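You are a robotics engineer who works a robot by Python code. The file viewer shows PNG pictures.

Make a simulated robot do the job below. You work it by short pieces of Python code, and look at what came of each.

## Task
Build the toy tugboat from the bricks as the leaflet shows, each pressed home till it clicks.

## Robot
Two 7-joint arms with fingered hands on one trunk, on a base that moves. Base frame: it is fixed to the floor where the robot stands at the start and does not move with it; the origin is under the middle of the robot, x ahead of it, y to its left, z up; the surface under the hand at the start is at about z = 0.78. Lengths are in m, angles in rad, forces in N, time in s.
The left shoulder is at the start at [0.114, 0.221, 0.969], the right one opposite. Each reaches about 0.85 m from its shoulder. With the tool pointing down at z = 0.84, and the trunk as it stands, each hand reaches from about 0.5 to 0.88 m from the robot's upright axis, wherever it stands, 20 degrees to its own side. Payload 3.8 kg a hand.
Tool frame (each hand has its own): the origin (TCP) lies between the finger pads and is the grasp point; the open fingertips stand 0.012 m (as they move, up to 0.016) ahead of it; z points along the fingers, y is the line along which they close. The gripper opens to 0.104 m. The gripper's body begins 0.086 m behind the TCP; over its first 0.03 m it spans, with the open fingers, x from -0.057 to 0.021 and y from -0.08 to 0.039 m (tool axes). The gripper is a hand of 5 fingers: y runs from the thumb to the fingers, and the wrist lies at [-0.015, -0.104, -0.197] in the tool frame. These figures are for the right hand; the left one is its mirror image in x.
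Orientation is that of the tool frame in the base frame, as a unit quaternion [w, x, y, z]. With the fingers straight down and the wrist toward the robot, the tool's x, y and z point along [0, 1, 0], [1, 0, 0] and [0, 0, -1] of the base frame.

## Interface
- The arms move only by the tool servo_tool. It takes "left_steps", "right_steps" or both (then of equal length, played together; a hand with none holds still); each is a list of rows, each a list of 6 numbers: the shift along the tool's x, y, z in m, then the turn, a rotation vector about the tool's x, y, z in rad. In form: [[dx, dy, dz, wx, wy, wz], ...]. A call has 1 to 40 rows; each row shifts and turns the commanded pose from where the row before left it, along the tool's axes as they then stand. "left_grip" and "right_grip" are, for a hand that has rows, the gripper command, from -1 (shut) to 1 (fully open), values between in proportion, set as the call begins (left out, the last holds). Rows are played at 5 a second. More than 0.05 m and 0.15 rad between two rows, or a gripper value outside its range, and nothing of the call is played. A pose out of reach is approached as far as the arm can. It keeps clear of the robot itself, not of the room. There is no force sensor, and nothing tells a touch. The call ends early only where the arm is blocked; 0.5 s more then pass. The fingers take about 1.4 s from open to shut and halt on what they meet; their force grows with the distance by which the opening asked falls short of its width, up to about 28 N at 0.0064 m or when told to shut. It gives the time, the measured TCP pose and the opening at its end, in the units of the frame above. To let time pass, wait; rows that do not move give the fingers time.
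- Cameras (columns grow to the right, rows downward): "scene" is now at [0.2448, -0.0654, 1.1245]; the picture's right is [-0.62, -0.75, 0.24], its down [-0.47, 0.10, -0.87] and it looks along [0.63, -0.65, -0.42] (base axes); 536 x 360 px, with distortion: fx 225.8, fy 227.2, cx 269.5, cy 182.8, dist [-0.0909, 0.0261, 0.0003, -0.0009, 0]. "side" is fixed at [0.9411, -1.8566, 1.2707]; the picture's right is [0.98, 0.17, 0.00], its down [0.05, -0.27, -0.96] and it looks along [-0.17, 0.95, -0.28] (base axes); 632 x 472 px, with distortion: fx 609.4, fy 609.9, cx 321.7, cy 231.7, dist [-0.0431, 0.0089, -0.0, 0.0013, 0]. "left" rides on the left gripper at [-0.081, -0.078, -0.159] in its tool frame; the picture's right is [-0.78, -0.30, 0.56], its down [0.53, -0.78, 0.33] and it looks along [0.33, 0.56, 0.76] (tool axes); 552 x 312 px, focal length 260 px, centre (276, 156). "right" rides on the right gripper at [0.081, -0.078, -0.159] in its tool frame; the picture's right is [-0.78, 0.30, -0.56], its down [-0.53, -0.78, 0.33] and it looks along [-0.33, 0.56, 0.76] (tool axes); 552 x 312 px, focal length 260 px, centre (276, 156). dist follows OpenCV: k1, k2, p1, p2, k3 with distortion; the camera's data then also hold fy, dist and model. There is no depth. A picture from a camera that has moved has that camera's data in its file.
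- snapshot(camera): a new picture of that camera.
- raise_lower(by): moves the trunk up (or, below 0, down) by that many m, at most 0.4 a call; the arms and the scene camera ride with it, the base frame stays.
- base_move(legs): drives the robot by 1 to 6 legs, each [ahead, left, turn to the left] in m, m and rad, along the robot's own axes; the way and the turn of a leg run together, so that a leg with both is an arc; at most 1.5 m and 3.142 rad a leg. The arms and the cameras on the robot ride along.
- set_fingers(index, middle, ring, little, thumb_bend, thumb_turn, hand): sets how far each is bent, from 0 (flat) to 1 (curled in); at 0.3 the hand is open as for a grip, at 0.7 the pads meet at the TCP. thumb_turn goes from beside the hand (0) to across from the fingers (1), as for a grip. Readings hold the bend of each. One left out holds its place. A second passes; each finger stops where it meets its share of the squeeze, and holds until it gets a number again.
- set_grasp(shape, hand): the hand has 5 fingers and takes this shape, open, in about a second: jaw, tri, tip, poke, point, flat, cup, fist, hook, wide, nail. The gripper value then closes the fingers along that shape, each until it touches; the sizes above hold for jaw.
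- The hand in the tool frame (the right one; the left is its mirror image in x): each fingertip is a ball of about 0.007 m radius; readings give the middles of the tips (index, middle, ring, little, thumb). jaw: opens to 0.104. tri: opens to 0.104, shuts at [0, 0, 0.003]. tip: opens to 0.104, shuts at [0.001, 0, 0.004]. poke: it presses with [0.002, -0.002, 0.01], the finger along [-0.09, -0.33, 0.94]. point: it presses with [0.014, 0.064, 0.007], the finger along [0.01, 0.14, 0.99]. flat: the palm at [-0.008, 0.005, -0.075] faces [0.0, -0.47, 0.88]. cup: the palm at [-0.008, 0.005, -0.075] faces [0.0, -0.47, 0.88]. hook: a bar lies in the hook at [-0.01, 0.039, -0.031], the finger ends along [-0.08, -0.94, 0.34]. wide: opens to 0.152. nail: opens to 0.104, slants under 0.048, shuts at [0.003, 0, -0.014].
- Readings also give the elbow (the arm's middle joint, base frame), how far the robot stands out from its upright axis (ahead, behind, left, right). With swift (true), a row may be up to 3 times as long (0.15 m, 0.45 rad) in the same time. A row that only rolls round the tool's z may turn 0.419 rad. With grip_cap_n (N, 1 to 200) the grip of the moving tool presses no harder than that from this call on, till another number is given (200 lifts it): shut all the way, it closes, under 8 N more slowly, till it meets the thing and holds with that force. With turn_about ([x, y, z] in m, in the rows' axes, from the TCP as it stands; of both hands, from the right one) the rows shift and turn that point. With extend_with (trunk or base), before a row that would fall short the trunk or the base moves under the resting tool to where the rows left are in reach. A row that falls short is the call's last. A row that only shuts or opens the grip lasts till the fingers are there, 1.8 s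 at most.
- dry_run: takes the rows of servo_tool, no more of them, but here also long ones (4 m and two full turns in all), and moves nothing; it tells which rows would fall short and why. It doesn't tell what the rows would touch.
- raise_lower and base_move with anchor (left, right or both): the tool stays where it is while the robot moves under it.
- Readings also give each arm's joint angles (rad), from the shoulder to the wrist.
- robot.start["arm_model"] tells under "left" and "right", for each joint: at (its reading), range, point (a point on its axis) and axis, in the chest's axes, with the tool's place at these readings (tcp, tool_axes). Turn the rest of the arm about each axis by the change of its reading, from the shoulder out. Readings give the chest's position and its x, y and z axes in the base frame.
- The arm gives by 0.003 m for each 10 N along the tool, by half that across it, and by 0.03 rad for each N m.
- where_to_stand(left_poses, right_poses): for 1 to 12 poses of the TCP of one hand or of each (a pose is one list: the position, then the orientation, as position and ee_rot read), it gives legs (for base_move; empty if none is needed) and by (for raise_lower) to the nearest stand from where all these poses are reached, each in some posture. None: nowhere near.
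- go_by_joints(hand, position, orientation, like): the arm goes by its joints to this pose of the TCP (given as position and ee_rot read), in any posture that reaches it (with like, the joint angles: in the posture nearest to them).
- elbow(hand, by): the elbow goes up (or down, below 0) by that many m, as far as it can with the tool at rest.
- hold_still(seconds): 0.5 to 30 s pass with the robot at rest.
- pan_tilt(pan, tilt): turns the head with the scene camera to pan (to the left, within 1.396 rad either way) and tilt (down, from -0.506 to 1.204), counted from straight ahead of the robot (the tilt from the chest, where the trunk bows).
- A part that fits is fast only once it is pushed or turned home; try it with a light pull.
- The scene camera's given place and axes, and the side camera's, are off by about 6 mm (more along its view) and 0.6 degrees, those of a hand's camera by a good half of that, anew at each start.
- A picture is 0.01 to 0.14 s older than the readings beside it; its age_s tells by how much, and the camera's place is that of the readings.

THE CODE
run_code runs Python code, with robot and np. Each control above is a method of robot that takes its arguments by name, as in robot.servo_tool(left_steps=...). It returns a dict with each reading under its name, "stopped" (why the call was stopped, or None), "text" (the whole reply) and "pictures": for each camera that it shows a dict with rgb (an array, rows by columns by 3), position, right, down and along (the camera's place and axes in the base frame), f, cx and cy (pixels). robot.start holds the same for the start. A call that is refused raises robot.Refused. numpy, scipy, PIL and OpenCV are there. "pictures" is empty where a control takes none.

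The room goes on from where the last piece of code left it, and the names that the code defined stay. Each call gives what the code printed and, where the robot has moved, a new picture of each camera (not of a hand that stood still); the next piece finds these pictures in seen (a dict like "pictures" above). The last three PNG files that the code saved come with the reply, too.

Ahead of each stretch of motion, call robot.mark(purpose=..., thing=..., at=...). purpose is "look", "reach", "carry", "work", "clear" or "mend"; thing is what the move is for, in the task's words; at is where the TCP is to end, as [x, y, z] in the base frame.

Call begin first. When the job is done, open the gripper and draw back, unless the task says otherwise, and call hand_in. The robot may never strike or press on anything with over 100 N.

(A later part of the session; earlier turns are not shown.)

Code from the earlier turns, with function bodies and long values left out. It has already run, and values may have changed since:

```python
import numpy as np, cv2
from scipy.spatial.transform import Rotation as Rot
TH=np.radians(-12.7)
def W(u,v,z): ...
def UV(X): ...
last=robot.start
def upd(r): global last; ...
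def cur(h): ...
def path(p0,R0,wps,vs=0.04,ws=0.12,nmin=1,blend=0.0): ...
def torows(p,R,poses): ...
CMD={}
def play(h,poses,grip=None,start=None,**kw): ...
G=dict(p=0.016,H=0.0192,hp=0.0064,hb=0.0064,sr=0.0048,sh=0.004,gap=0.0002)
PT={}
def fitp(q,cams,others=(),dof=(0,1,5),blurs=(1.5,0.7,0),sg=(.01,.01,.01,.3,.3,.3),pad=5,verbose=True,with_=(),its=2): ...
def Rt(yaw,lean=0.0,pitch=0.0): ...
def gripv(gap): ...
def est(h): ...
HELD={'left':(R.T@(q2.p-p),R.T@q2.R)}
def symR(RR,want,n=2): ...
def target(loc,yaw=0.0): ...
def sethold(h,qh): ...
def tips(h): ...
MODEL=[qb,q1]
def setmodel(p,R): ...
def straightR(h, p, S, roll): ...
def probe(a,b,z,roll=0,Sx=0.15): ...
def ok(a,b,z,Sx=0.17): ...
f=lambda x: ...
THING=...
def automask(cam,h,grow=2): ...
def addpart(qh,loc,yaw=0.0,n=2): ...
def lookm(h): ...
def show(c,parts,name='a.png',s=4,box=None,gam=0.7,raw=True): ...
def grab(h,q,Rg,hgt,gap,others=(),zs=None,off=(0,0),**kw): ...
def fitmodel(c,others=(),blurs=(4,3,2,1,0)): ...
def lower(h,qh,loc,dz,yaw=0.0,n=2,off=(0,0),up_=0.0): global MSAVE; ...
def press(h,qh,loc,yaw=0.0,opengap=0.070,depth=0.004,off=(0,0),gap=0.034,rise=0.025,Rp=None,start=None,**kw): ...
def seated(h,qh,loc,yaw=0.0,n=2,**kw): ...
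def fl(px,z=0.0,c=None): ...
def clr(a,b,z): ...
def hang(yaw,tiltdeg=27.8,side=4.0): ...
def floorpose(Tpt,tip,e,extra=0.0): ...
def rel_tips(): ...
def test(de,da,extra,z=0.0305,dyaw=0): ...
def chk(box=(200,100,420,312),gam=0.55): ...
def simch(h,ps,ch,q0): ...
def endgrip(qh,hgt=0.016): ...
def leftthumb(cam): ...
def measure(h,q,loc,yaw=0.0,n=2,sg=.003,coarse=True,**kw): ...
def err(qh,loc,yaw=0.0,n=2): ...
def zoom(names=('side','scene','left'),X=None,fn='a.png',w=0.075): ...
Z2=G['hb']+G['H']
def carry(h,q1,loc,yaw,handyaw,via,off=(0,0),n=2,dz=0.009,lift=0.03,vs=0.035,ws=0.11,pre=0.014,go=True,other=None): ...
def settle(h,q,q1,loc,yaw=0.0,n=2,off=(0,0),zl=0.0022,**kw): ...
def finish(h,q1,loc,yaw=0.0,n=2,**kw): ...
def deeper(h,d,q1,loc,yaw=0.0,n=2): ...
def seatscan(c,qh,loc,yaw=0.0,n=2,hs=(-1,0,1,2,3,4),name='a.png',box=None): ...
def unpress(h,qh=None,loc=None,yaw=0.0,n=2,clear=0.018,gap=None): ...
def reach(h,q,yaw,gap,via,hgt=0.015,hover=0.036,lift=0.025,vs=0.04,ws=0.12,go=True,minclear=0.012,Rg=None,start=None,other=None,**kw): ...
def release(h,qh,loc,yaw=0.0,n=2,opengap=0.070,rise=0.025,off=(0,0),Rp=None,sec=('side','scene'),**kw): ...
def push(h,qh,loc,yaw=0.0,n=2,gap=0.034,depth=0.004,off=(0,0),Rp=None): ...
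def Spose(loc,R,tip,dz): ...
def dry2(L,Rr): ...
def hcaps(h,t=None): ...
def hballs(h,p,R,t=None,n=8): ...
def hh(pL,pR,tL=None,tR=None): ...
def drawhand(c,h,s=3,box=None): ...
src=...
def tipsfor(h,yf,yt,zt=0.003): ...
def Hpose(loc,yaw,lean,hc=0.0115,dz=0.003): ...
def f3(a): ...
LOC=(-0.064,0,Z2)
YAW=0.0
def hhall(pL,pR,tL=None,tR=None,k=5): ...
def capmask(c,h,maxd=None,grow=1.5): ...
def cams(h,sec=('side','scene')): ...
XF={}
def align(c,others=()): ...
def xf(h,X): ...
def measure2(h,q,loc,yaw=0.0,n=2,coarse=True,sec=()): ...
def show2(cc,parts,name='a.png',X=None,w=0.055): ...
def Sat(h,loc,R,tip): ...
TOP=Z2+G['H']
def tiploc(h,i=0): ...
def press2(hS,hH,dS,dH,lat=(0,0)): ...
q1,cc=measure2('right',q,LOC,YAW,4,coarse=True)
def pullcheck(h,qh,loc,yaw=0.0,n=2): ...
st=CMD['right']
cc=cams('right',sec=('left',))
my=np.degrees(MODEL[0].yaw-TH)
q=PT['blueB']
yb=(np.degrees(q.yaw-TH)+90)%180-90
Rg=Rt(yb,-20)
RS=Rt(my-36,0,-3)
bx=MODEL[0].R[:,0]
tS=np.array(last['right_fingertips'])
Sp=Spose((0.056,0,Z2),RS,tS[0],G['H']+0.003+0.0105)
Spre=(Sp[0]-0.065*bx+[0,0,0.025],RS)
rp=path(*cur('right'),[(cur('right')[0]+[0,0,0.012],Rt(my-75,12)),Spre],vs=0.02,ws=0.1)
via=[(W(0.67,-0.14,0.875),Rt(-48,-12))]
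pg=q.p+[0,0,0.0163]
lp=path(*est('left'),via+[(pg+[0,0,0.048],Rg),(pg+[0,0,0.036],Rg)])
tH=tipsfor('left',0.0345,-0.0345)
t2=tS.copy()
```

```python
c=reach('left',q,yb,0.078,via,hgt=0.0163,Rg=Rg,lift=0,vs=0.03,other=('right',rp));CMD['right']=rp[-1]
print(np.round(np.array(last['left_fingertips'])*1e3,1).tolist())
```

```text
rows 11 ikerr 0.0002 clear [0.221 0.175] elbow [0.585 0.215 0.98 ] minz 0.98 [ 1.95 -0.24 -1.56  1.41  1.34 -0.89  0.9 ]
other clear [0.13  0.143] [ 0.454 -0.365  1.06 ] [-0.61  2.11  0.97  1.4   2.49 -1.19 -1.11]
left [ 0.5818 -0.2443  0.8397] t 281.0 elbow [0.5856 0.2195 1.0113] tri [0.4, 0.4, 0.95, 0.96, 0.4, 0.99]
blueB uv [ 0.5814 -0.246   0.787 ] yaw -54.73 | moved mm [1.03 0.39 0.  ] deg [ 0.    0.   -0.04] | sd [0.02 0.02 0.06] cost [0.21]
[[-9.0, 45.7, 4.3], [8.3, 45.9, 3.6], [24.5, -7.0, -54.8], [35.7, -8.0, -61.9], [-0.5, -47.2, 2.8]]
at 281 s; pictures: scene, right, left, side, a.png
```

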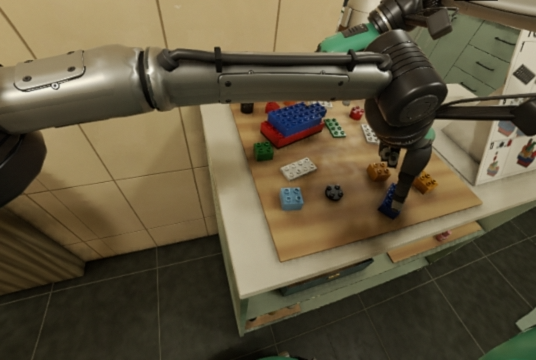

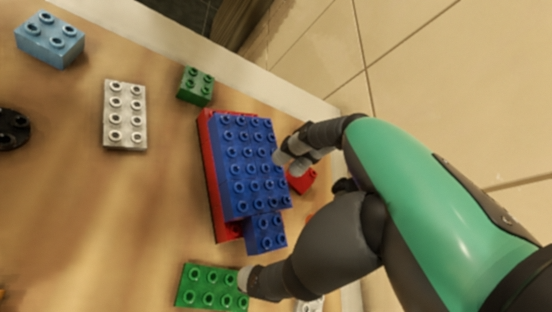

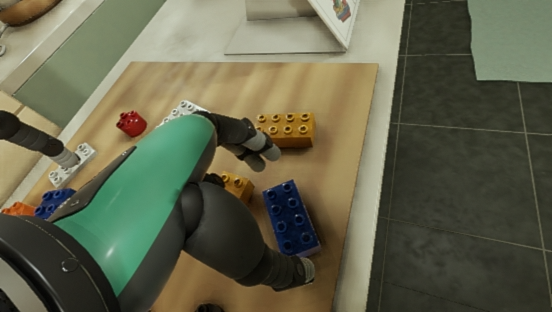

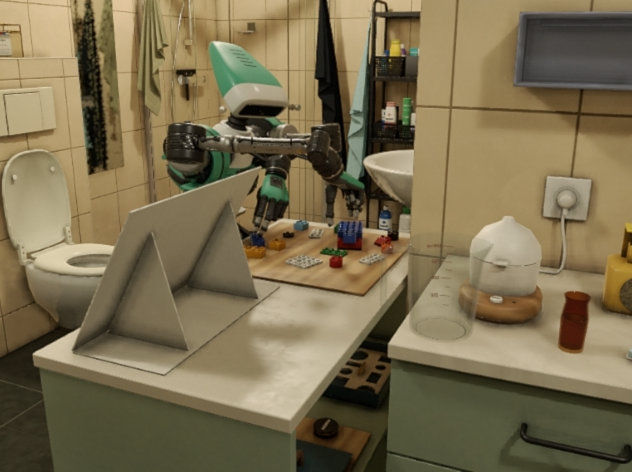

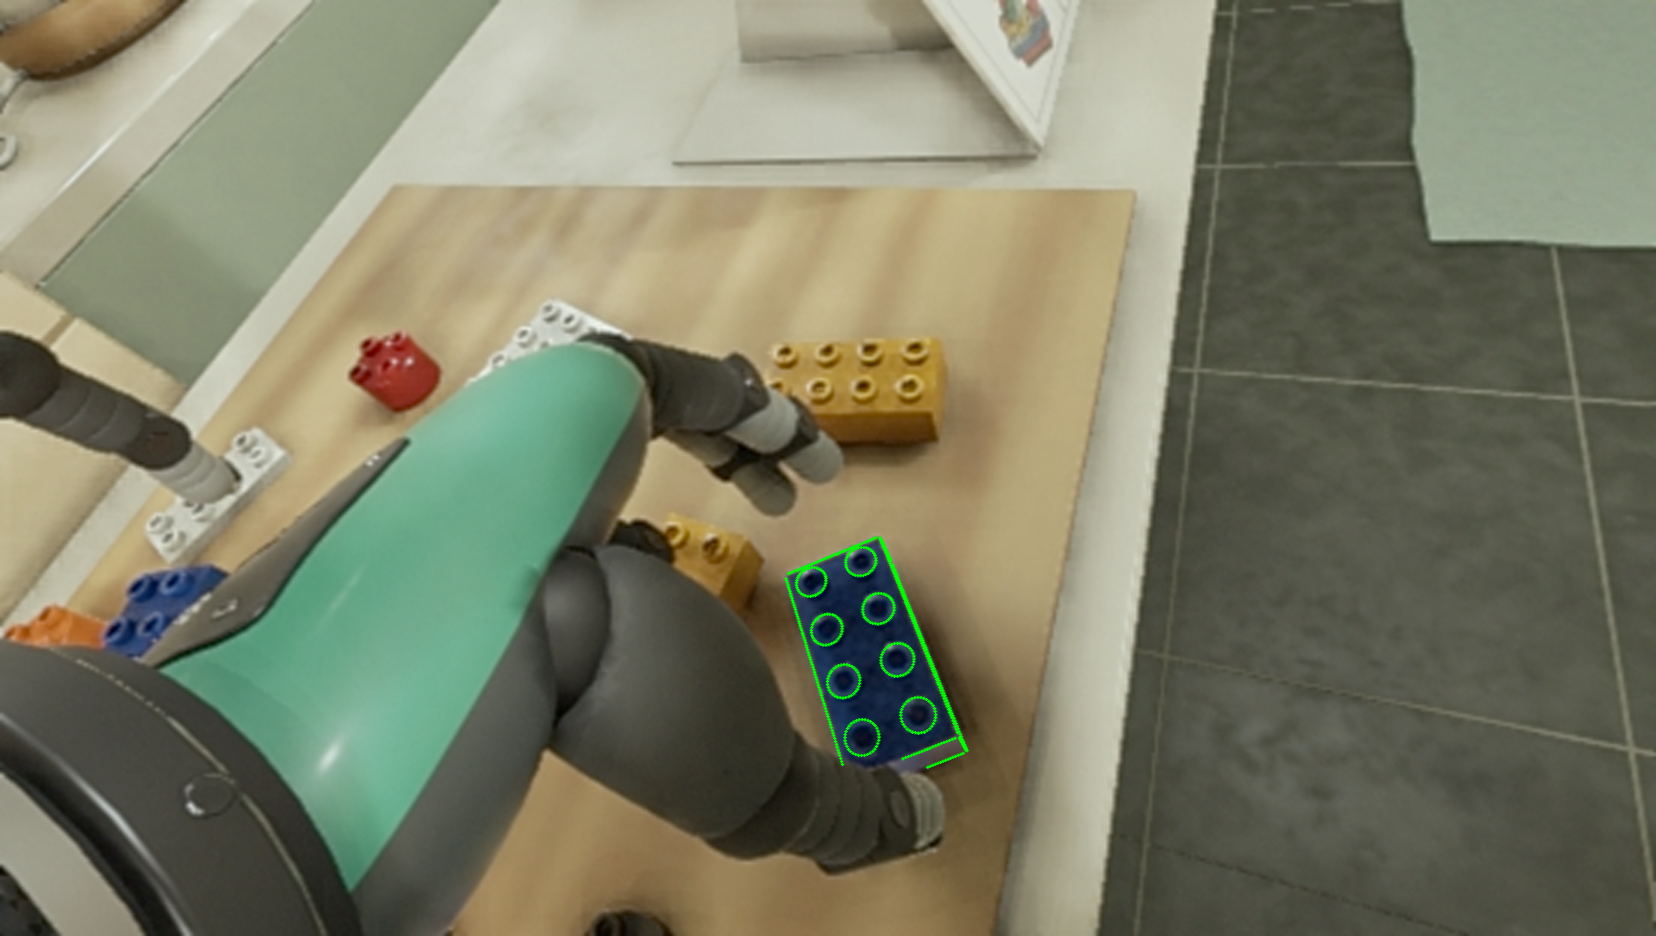

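```python
print(vars(PT['yel2']).keys(),[ (k,v) for k,v in vars(PT['yel2']).items() if np.isscalar(v)])
src=src.replace("mid=np.array([base[0],0.022,-0.034]);dip=np.array([t[i][0],-0.002,-0.036])","mid=np.array([base[0],0.018,-0.042]);dip=np.array([t[i][0],-0.002,-0.044])");exec(src)
def pdist(q,P_):
    L=np.abs((P_-q.p)@q.R-[0,0,(q.h+0.0044)/2])-np.array([q.nx*0.008,q.ny*0.008,(q.h+0.0044)/2]);return np.linalg.norm(np.maximum(L,0),axis=1)+np.minimum(L.max(1),0)
def hp(h,pose,t=None,skip=(),lim=0.015):
    P_,r_,ix=hballs(h,*pose,t);o=[]
    for n_,a in PT.items():
        if n_ in skip: continue
        a=MODEL[0] if n_=='base' else a
        d=pdist(a,P_)-r_
        if d.min()<lim: o.append((n_,round(float(d.min())*1e3,1),int(ix[d.argmin()])))
    return o
try: print(hp('left',(q.p+[0,0,0.0163]+Rg@[0.0013,0,0],Rg),skip=('blueB',)))
except Exception as e: print(e)
```

```text
dict_keys(['name', 'nx', 'ny', 'hk', 'kind', 'p', 'R']) [('name', 'yel2'), ('nx', 2), ('ny', 2), ('hk', 'H'), ('kind', 'box')]
[('yel2', 1.3, 5)]
at 281 s; pictures: none, as the robot has not moved
```

```python
q1,c=grab('left',q,Rg,0.0160,0.055,off=(-0.0003,0));show(c,[q1,PT['yel2']])
```

```text
left at [ 0.5822 -0.2461  0.8042] err mm [1.  0.  1.1] deg [ 0.17 -0.09 -0.03] gap 0.0789 t 282.5
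blueB uv [ 0.5822 -0.2462  0.787 ] yaw -54.81 | moved mm [ 0.82 -0.22  0.  ] deg [ 0.    0.   -0.07] | sd [0.02 0.04 0.05] cost [0.09]
in tool [ 6.7 -0.2 17.2] elbow [0.5845 0.214  0.9983]
left at [ 0.5824 -0.2471  0.8034] gap 0.0563 t 283.4
[[-8.7, 37.0, 4.2], [7.1, 38.2, 3.3], [-0.3, -34.8, 3.7]]
blueB uv [ 0.5827 -0.2471  0.787 ] yaw -54.57 | moved mm [ 0.55 -0.92  0.  ] deg [2.22 0.36 0.22] | sd [0.05 0.11 0.27 0.14 0.06] cost [0.08]
held [ 6.   0.5 13.7]
at 283 s; pictures: scene, left, side, a.png
```

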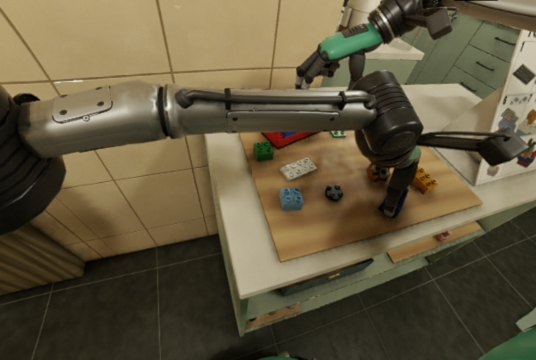

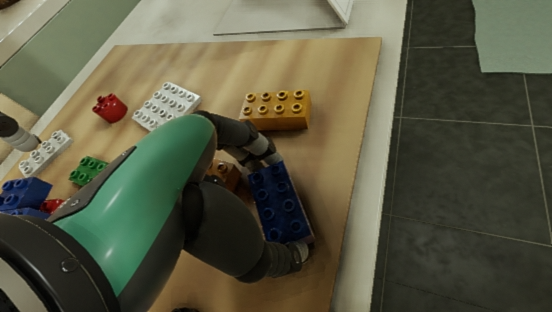

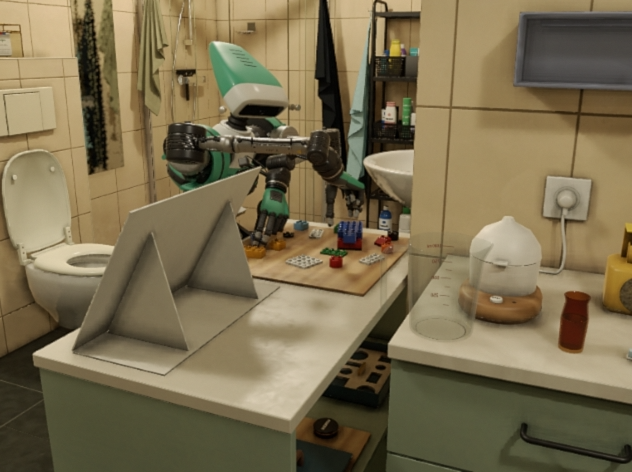

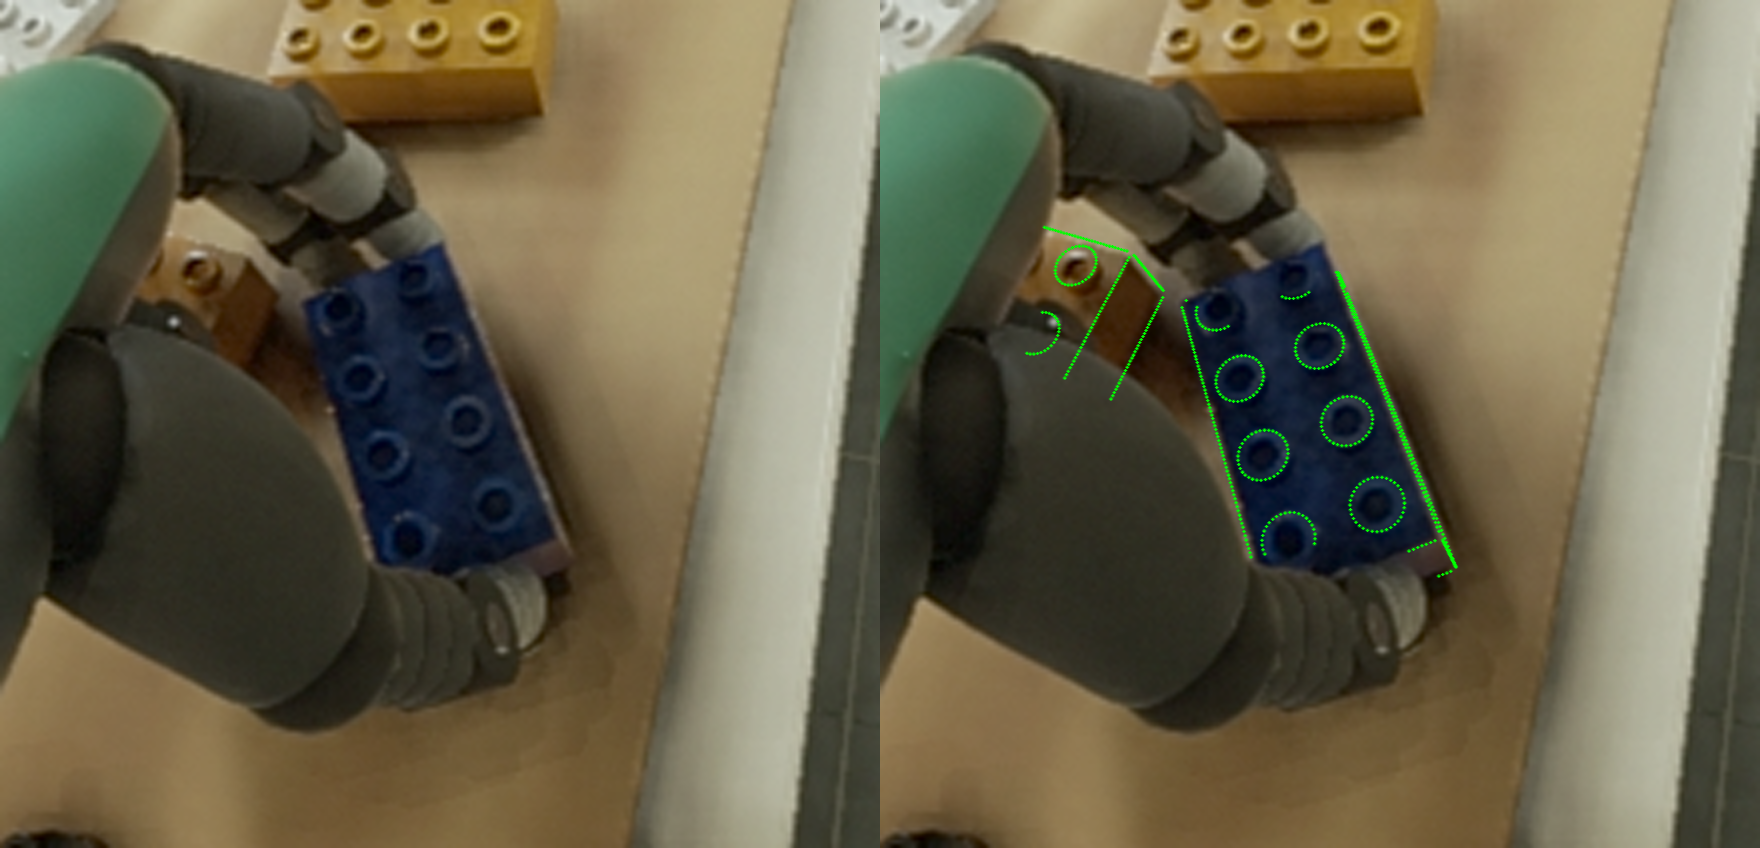

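```python
robot.mark(purpose='reach',thing=THING['blueB'],at=[float(x) for x in Sp[0]])
r=upd(robot.set_fingers(hand='right',middle=0.95));print(tips('right'),tips('left'),last['left_finger_gap'])
c=lookm('left');fitp(q1,c,dof=range(6),sg=(.003,.003,.0007,.1,.1,.1),blurs=(1.5,0.7,0));sethold('left',q1);print(np.round(HELD['left'][0]*1e3,1))
LOC=(0.064,0,Z2);YAW=np.pi/2
via=[(W(0.67,-0.135,0.875),Rt(-20,-20))]
ps=carry('left',q1,LOC,YAW,my-90,via,off=(0.0025,0),n=2,dz=0.011,go=False)
print([float(hh(p_,est('right'))[0]) for p_ in ps]);print([hp('left',p_,skip=('blueB',),lim=0.01) for p_ in ps[1:]])
```

```text
[[8.6, 44.8, 4.0], [-10.5, -6.1, -14.4], [-0.7, -46.1, 4.3]] [[-8.2, 36.8, 4.5], [9.2, 37.1, 3.8], [0.2, -36.5, 2.9]] 0.0574
blueB uv [ 0.5828 -0.2474  0.7866] yaw -54.39 | moved mm [ 0.08 -0.25 -0.37] deg [-2.21 -0.82  0.2 ] | sd [0.08 0.15 0.18 0.36 0.22 0.07] cost [0.1]
[ 6.3  0.8 14.3]
rows 17 ikerr 0.0001 clear [0.22  0.174] elbow [0.592 0.293 1.052] minz 1.002 [ 2.21  0.03 -1.72  1.52  1.13 -1.33  2.03]
[95.9, 92.4, 86.5, 76.3, 78.8, 76.4, 62.0, 49.1, 37.4, 34.7, 41.3, 50.6, 59.9, 65.0, 66.5, 65.6, 64.8]
[[], [], [], [], [], [], [], [], [], [], [], [], [], [('blueA', 6.6, 0)], [('blueA', 2.6, 0)], [('blueA', 1.6, 0), ('blueC', 9.7, 16)]]
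at 285 s; pictures: scene, side
```

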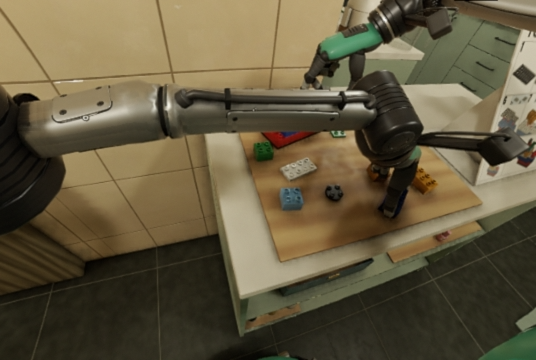

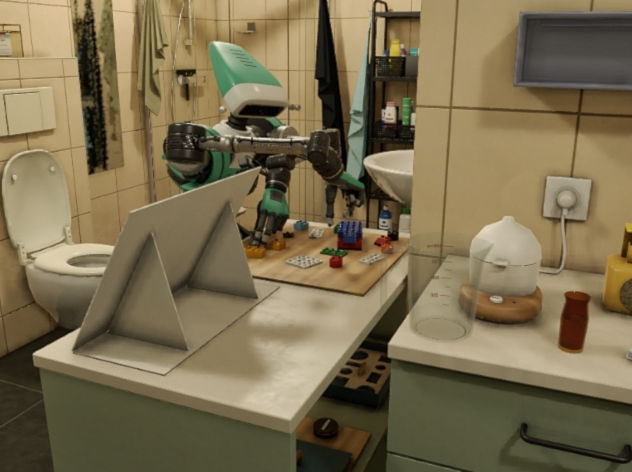

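```python
def heldclear(h,qh,ps,lim=0.012):
    xs=np.linspace(-1,1,7);B=np.array([[a*qh.nx*0.008,b*qh.ny*0.008,z] for a in xs for b in xs for z in (0,qh.h)]);oh='left' if h=='right' else 'right';A,ra,_=hballs(oh,*est(oh));o=[]
    for p,R in ps:
        P_=p+(HELD[h][0]+B@HELD[h][1].T)@R.T
        d=min((float(pdist(MODEL[0] if n_=='base' else a,P_).min()),n_) for n_,a in PT.items() if n_!=qh.name)
        d=min(d,(float((np.linalg.norm(P_[:,None]-A[None],axis=2)-ra).min()),'hand'));o.append((round(d[0]*1e3),d[1]))
    return o
via=[(W(0.655,-0.135,0.865),Rt(-22,-20)),(W(0.745,-0.072,0.872),Rt(8,-20))]
ps=carry('left',q1,LOC,YAW,my-90,via,off=(0.0025,0),n=2,dz=0.011,go=False)
print([float(hh(p_,est('right'))[0]) for p_ in ps]);hc=heldclear('left',q1,ps);print(hc)
if min(d for d,_ in hc[2:-4])>=6:
    carry('left',q1,LOC,YAW,my-90,via,off=(0.0025,0),n=2,dz=0.011)
    q1,cc=measure2('left',q,LOC,YAW,2);show2(cc,MODEL+[q1],w=0.055)
```

```text
rows 17 ikerr 0.0001 clear [0.22  0.174] elbow [0.592 0.293 1.051] minz 1.002 [ 2.21  0.03 -1.72  1.52  1.13 -1.33  2.02]
[95.8, 92.7, 90.5, 84.2, 87.7, 87.5, 73.4, 60.9, 50.8, 49.8, 54.5, 56.9, 61.6, 65.0, 66.5, 65.6, 64.8]
[(15, 'yel2'), (18, 'yel2'), (22, 'yel2'), (31, 'yel2'), (46, 'bplate'), (49, 'bplate'), (44, 'lblue'), (44, 'lblue'), (34, 'blueC'), (22, 'blueC'), (22, 'blueC'), (21, 'blueA'), (11, 'blueA'), (6, 'blueC'), (5, 'blueC'), (3, 'blueC'), (2, 'blueC')]
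rows 17 ikerr 0.0001 clear [0.22  0.174] elbow [0.592 0.293 1.051] minz 1.002 [ 2.21  0.03 -1.72  1.52  1.13 -1.33  2.02]
left [ 0.7814 -0.0761  0.8382] t 288.5 [[-8.6, 37.0, 3.4], [8.5, 37.2, 4.0], [0.3, -37.1, 2.2]] elbow [0.5916 0.2929 1.0526]
model [ 0.8012 -0.1379  0.7853] 107.95 moved [ 0.61 -0.38 -1.67] 0.07 | held moved [-0.35 -0.36 -0.65] [-1.23 -0.1  -0.46] sd [0.1  0.06 0.18] [0.2  0.19 0.07] cams [] [0.34]
align right [ 1.  -1.   3.4] [ 0.16 -0.36 -0.05] 0.21
model [ 0.8012 -0.1379  0.7853] 107.96 moved [ 0.01 -0.01 -0.02] 0.0 | held moved [-0.04 -0.02 -0.11] [-0.28  0.21  0.02] sd [0.04 0.04 0.06] [0.13 0.1  0.06] cams [-0.1 -0. ] [0.34, 0.21]
blueB vs seat (model axes) mm [0.76 1.04 9.56] deg [ 0.9   1.56 -0.46]
held [ 6.1  0.3 15.1]
at 289 s; pictures: scene, left, side, a.png
```

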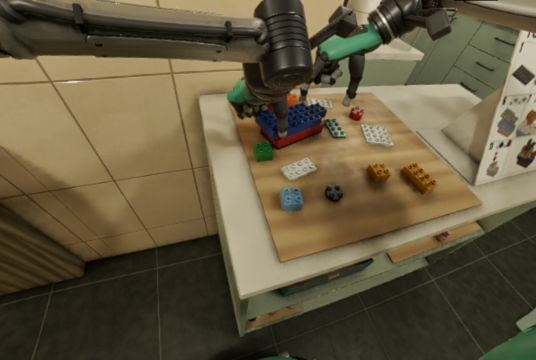

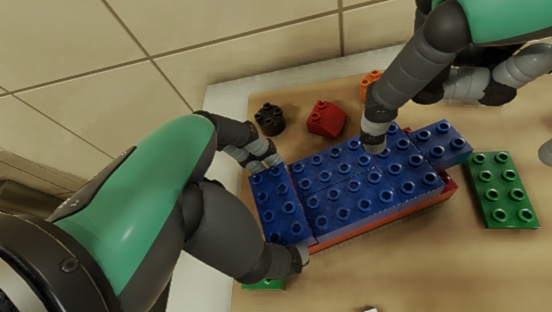

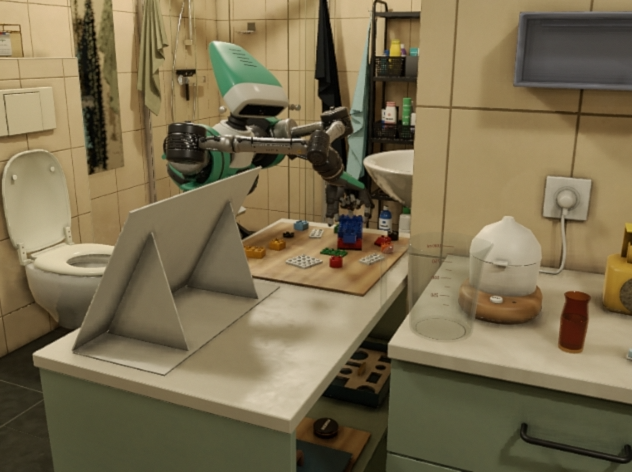

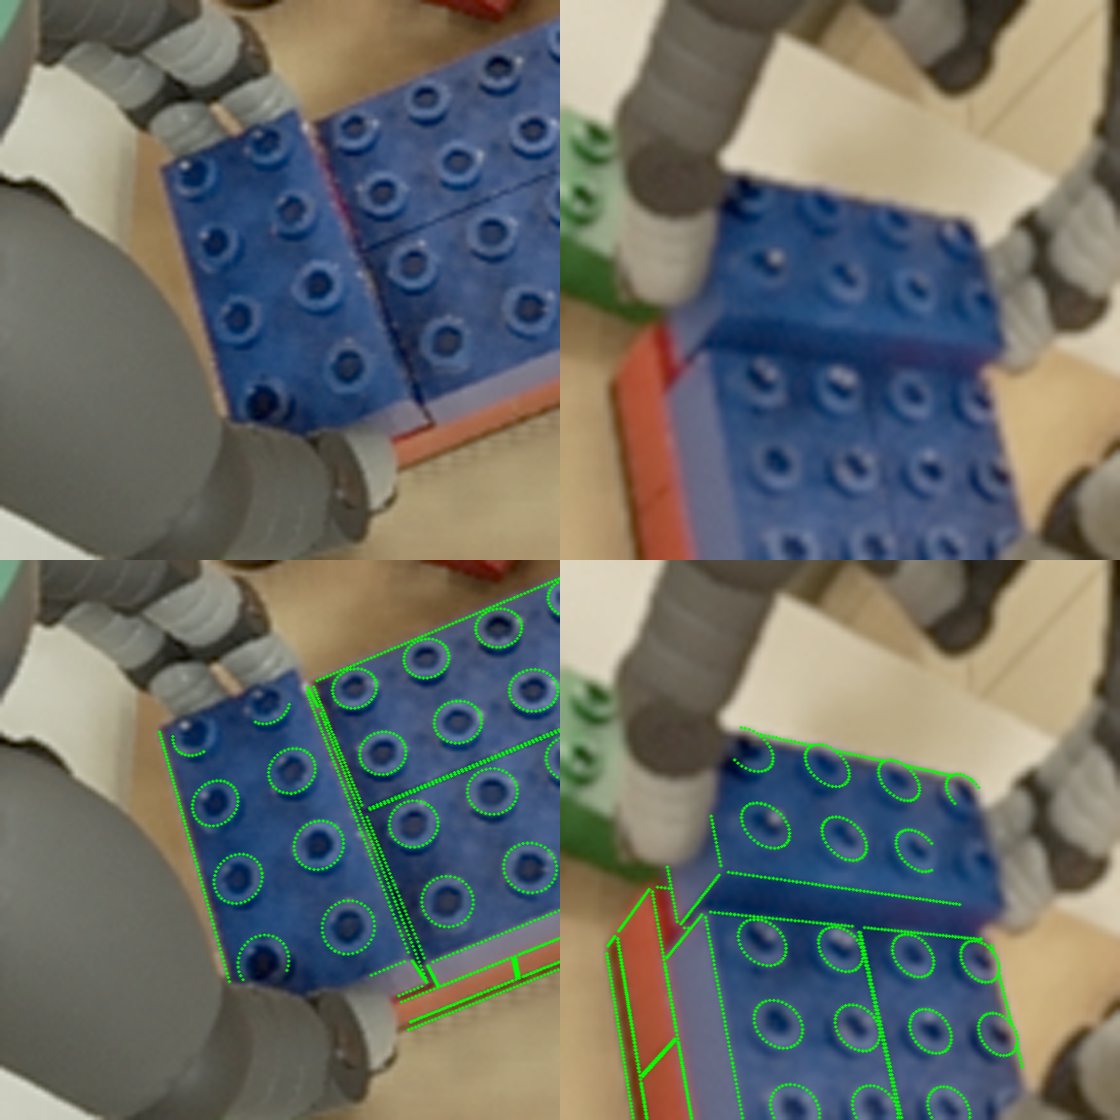

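```python
lower('left',q1,LOC,0.0024,YAW,2,off=(0.0002,0));print(tips('left'))
q1,cc=measure2('left',q,LOC,YAW,2,coarse=False);show2(cc,MODEL+[q1],w=0.05)
```

```text
left at [ 0.7809 -0.0743  0.8325] err mm [-0.4  3.5  2.9] deg [-0.09 -0.23  0.03] gap 0.0577 t 289.7
[[-8.6, 37.0, 3.4], [8.5, 37.2, 4.0], [0.3, -37.1, 2.2]]
model [ 0.801  -0.1364  0.7854] 107.94 moved [-0.26  1.54  0.12] -0.02 | held moved [ 0.12  0.15 -0.13] [ 0.19 -0.12  0.02] sd [0.1  0.06 0.17] [0.2  0.19 0.07] cams [] [0.31]
align right [ 1.3 -2.5  3.3] [ 0.13 -0.32 -0.07] 0.26
model [ 0.801  -0.1364  0.7854] 107.94 moved [0. 0. 0.] 0.0 | held moved [-0.36 -0.44  0.8 ] [-0.97  0.14 -0.05] sd [0.05 0.04 0.07] [0.13 0.11 0.06] cams [-0.  0.] [0.31, 0.25]
blueB vs seat (model axes) mm [0.01 0.35 3.37] deg [0.25 1.   0.05]
held [ 5.6 -0.1 14.6]
at 290 s; pictures: scene, left, side, a.png
```

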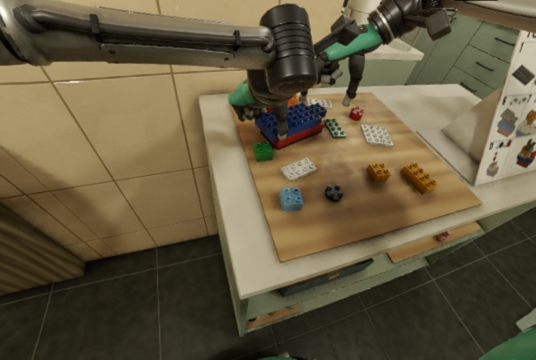

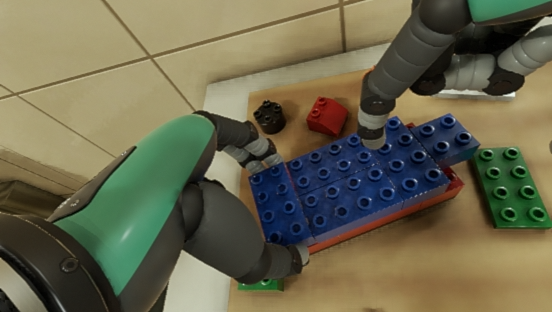

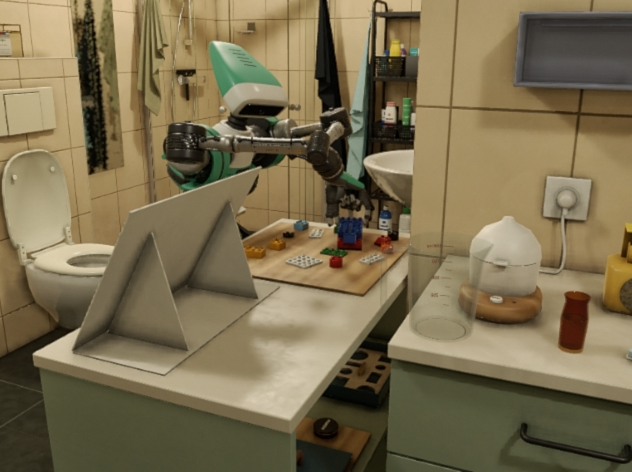

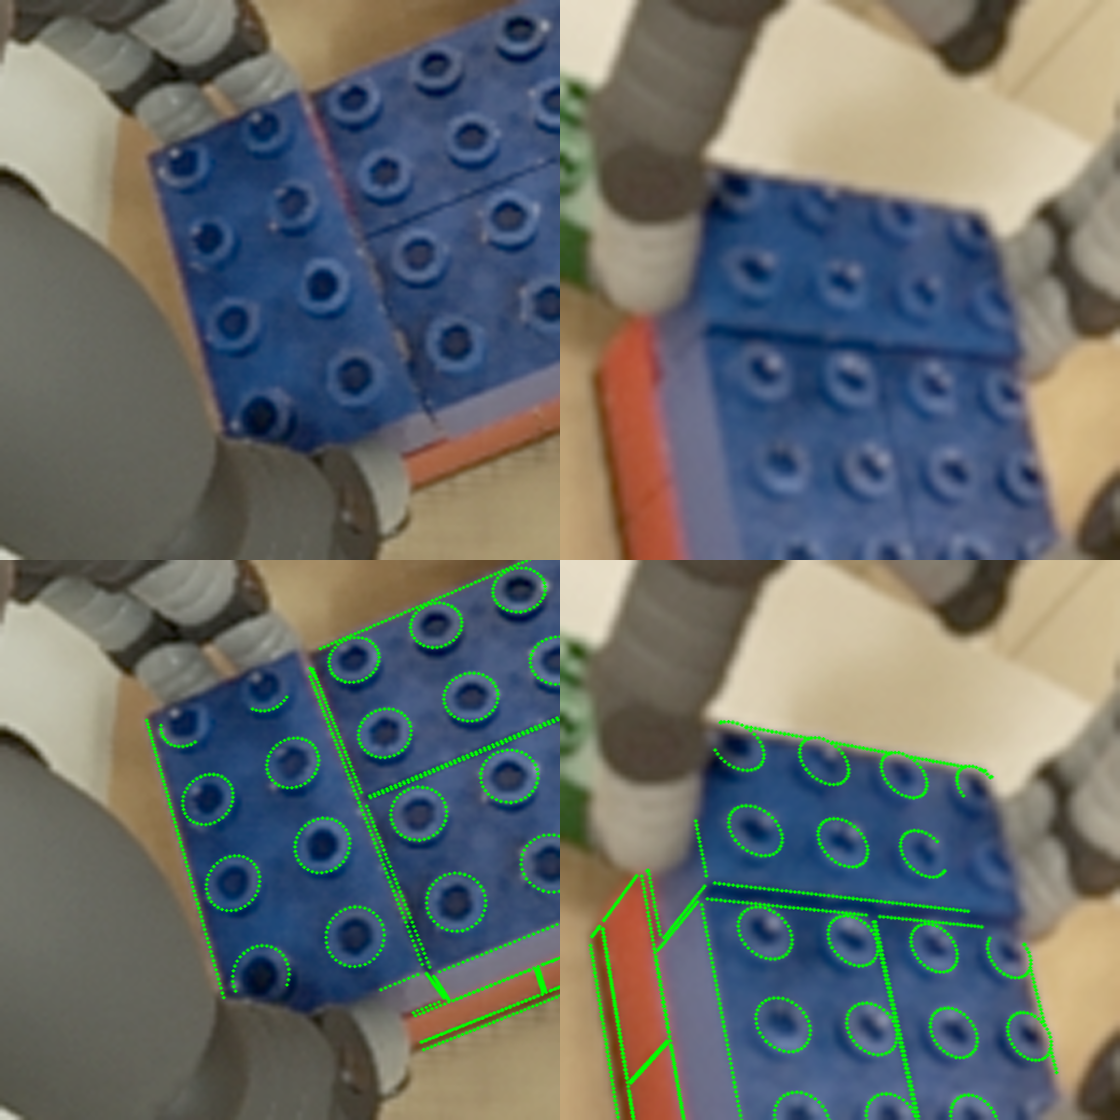

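```python
tS=np.array(last['right_fingertips']);bx=MODEL[0].R[:,0]
S1=Sat('right',(0.0553,0,TOP+0.0034+0.011+0.003),RS,tS[0]);st=est('right')
ps=path(*st,[(S1[0]-0.012*bx+[0,0,0.006],RS),S1],vs=0.013)
Lr=est('left');Lr=(xf('right',Lr[0]),Lr[1]);print(len(ps),hhall(Lr,S1),hp('right',(S1[0]-[0,0,0.012],RS),skip=('blueB',)))
robot.mark(purpose='reach',thing=THING['blueB'],at=[float(x) for x in S1[0]-[0,0,0.003]])
play('right',ps,start=st)
q1,cc=measure2('left',q,LOC,YAW,2,coarse=False);show2(cc,MODEL+[q1],w=0.05)
print('index in model',tiploc('right'),'thumb',tiploc('right',4))
```

```text
7 ([(8.5, 3, 2), (11.4, 3, 1), (12.3, 19, 2), (13.6, 2, 2), (15.1, 2, 1)], [(30.0, 21, 21), (35.9, 21, 22)]) [('blueA', -1.3, 0), ('blueC', -1.3, 0), ('blueD', 5.5, 16), ('redC', 14.8, 16)]
right at [ 0.7802 -0.1296  0.8527] err mm [0.9 2.2 0.1] deg [-0.03 -0.12  0.03] gap 0.0776 t 291.4
model [ 0.801  -0.1362  0.7851] 108.26 moved [ 0.04  0.15 -0.37] 0.32 | held moved [ 0.25  0.44 -0.22] [-0.73 -0.88  0.33] sd [0.12 0.07 0.22] [0.25 0.23 0.08] cams [] [0.3]
align right [ 0.6 -1.5  1.6] [ 0.43 -0.32  0.11] 0.21
model [ 0.801  -0.1362  0.7852] 108.25 moved [-0.03  0.    0.11] -0.01 | held moved [ 0.1   0.04 -0.3 ] [-0.39 -0.09 -0.03] sd [0.07 0.04 0.09] [0.18 0.18 0.07] cams [0.2 0.1] [0.3, 0.2]
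blueB vs seat (model axes) mm [ 0.21 -0.06  2.74] deg [-0.26  2.36  0.  ]
held [ 5.9  0.5 15.1]
index in model [54.9  0.1 62.9] thumb [-23.9  46.3  58.6]
at 291 s; pictures: scene, right, side, a.png
```

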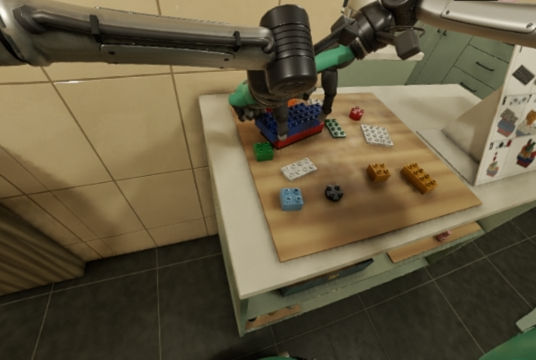

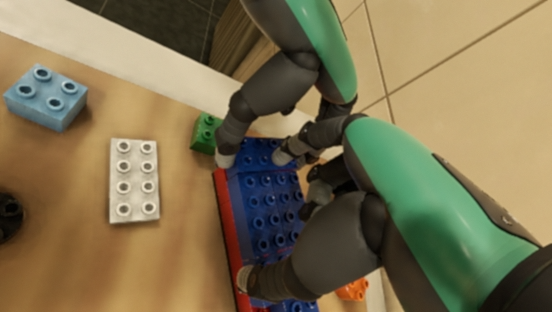

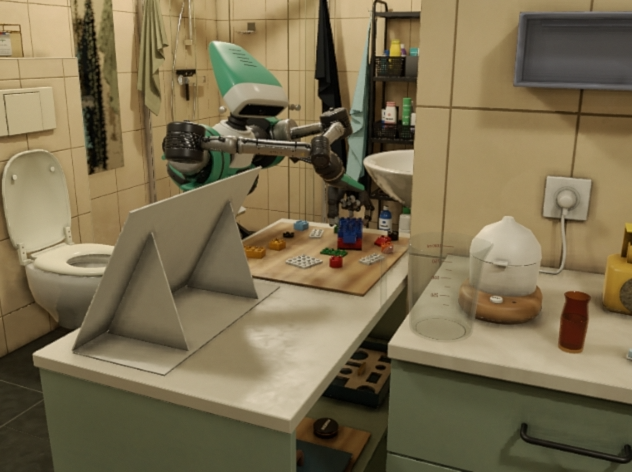

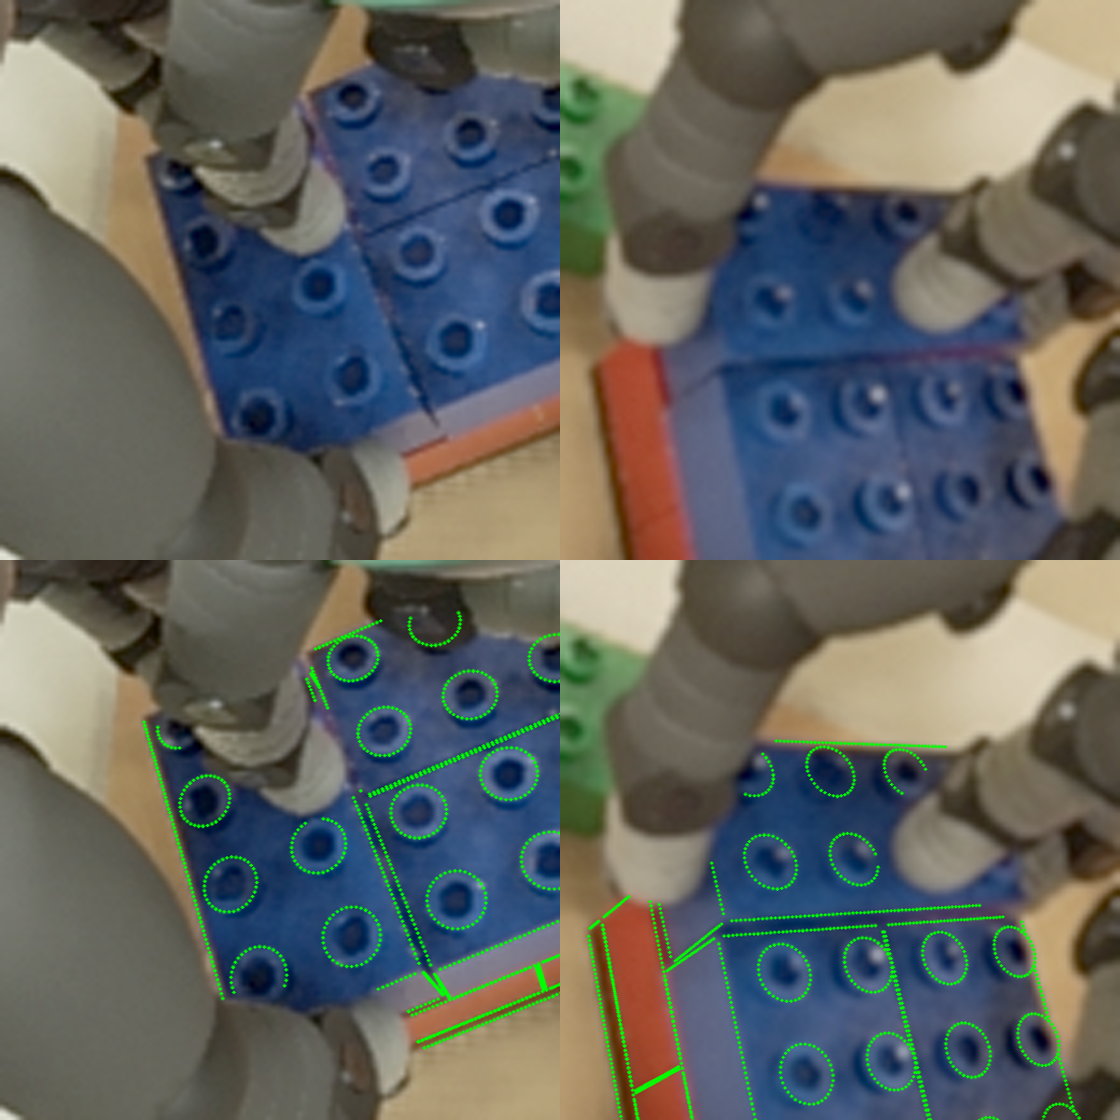

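```python
robot.mark(purpose='work',thing=THING['blueB'],at=[float(x) for x in est('right')[0]-[0,0,0.007]])
press2('right','left',np.array([1,4,7,10,13,16,18,18])*1e-3,np.array([0,0,0.4,1.0,1.6,2.2,2.6,2.6])*1e-3,lat=(0.0004,0))
q1,cc=measure2('left',q,LOC,YAW,2,coarse=True);show2(cc,MODEL+[q1],w=0.05);print('index in model',tiploc('right'))
```

```text
right [ 0.7778 -0.1312  0.8414] lag [0.6 1.2 6.8] deg [ 1.47 -0.25  0.16] [[9.1, 47.2, 4.3], [-9.2, -11.8, -49.2], [-0.7, -46.1, 4.3]] [0.39, 0.95, 0.95, 0.97, 0.4, 0.99]
left [ 0.7809 -0.0761  0.8277] lag [ 1.9 -0.1  0.7] deg [-0.35 -0.04  0.16] [[-8.1, 36.5, 3.3], [8.5, 37.2, 4.0], [0.3, -37.1, 2.2]] [0.47, 0.47, 1.0, 1.0, 0.49, 1.0]
t 293.2
model [ 0.8019 -0.1367  0.7854] 108.32 moved [-0.33  0.05  0.22] -0.06 | held moved [ 0.59  0.5  -1.53] [-3.1  -0.71  0.03] sd [0.16 0.07 0.27] [0.38 0.4  0.13] cams [] [0.27]
align right [-0.2 -1.5  1.8] [ 0.36 -0.4  -0.02] 0.28
model [ 0.8019 -0.1368  0.7856] 108.32 moved [-0.05 -0.01  0.2 ] -0.0 | held moved [-0.55 -0.45  0.58] [-1.87  0.39  0.14] sd [0.11 0.06 0.12] [0.2  0.24 0.1 ] cams [0.5 0.1] [0.27, 0.27]
blueB vs seat (model axes) mm [ 0.1   0.43 -0.54] deg [1.02 7.26 0.28]
held [ 5.5  0.3 16.1]
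index in model [58.  -0.6 53.2]
at 293 s; pictures: scene, right, side, a.png
```

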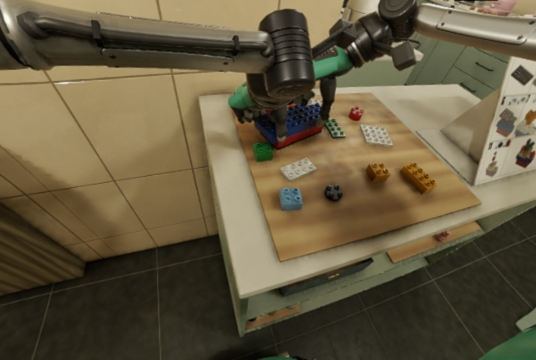

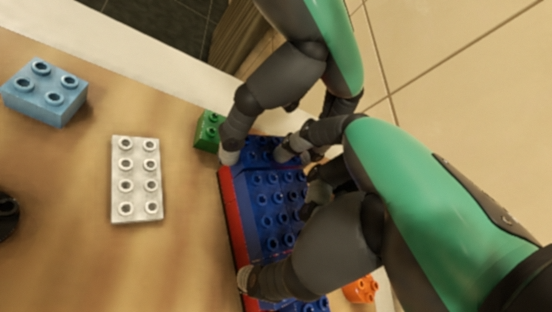

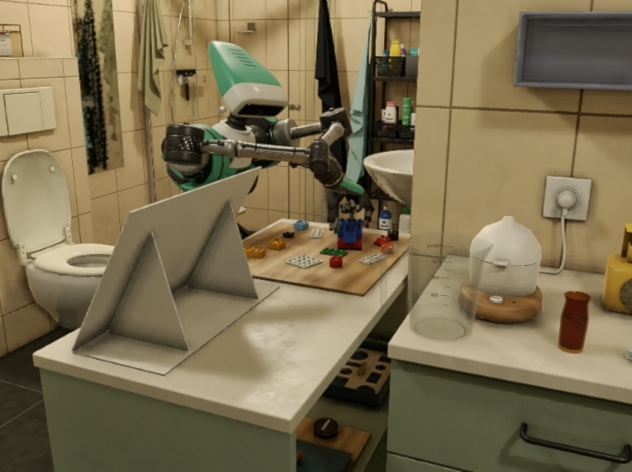

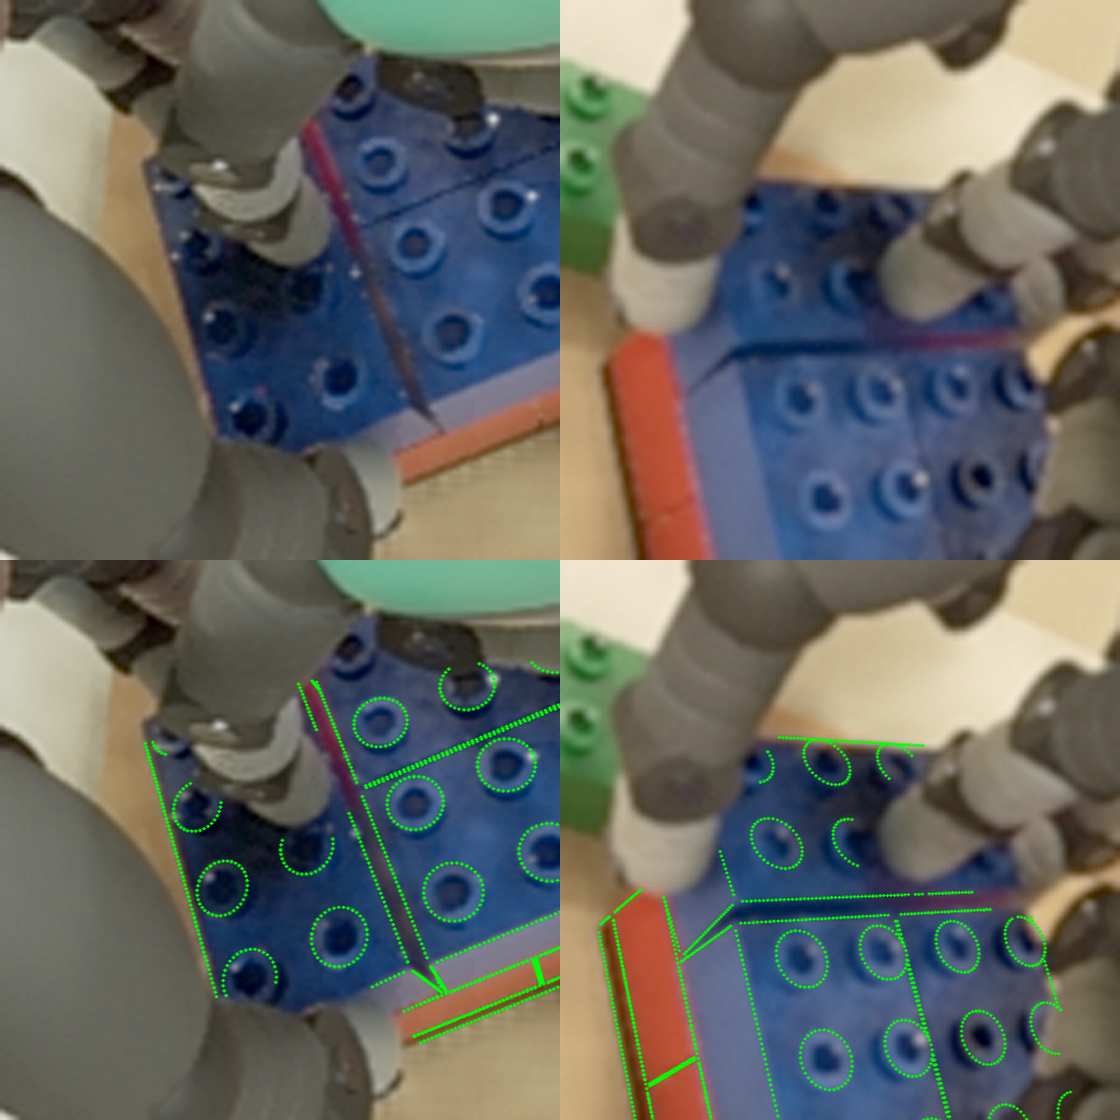

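```python
def press3(moves):
    a={};d={}
    for h,ms in moves.items():
        p,R=CMD[h];d[h]=[(p+MODEL[0].R@(np.array(m)*1e-3),R) for m in ms];a[h+'_steps']=torows(p,R,d[h])
    r=upd(robot.servo_tool(**a))
    for h in d:
        CMD[h]=d[h][-1];p1,R1=est(h);print(h,UV(p1),'lag',np.round(MODEL[0].R.T@(p1-CMD[h][0])*1e3,1),'deg',np.round(np.degrees(UV(Rot.from_matrix(R1@CMD[h][1].T).as_rotvec())),2),tips(h))
    print('t',r['clock'])
press3({'right':[(-1.2,0,0),(-2.4,0,-0.8),(-3,0,-2.2),(-3.2,0,-4),(-3.2,0,-4)],'left':[(0,0,0.3),(-0.3,0,0.6),(-0.5,0,0.8),(-0.5,0,0.8),(-0.5,0,0.8)]})
q1,cc=measure2('left',q,LOC,YAW,2,coarse=True);show2(cc,MODEL+[q1],w=0.05);print('index in model',tiploc('right'))
```

```text
right [ 0.7788 -0.1328  0.8401] lag [1.9 0.8 9.5] deg [ 1.95 -0.47  0.16] [[9.2, 48.9, 2.7], [-9.2, -11.8, -49.2], [-0.7, -46.1, 4.3]]
left [ 0.7803 -0.0771  0.8285] lag [1.5 0.8 0.7] deg [-0.21 -0.24  0.17] [[-8.1, 36.5, 3.3], [8.5, 37.2, 4.0], [0.2, -36.1, 2.8]]
t 294.3
model [ 0.8013 -0.1372  0.7859] 108.2 moved [-0.41 -0.02  0.35] -0.18 | held moved [ 0.53  0.83 -0.97] [ 3.64  0.81 -0.34] sd [0.18 0.08 0.26] [0.38 0.47 0.12] cams [] [0.23]
align right [ 0.9 -1.1  0.8] [ 0.29 -0.28  0.04] 0.2
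model [ 0.8013 -0.1372  0.786 ] 108.22 moved [-0.03  0.03  0.07] 0.02 | held moved [-0.08 -0.34  0.55] [-1.62 -0.73 -0.11] sd [0.1  0.06 0.11] [0.23 0.24 0.11] cams [0.2 0. ] [0.23, 0.2]
blueB vs seat (model axes) mm [ 0.16  0.07 -0.56] deg [ 0.24  5.25 -0.08]
held [ 6.2  1.  16.4]
index in model [57.6 -1.1 54.7]
at 294 s; pictures: scene, side, a.png
```

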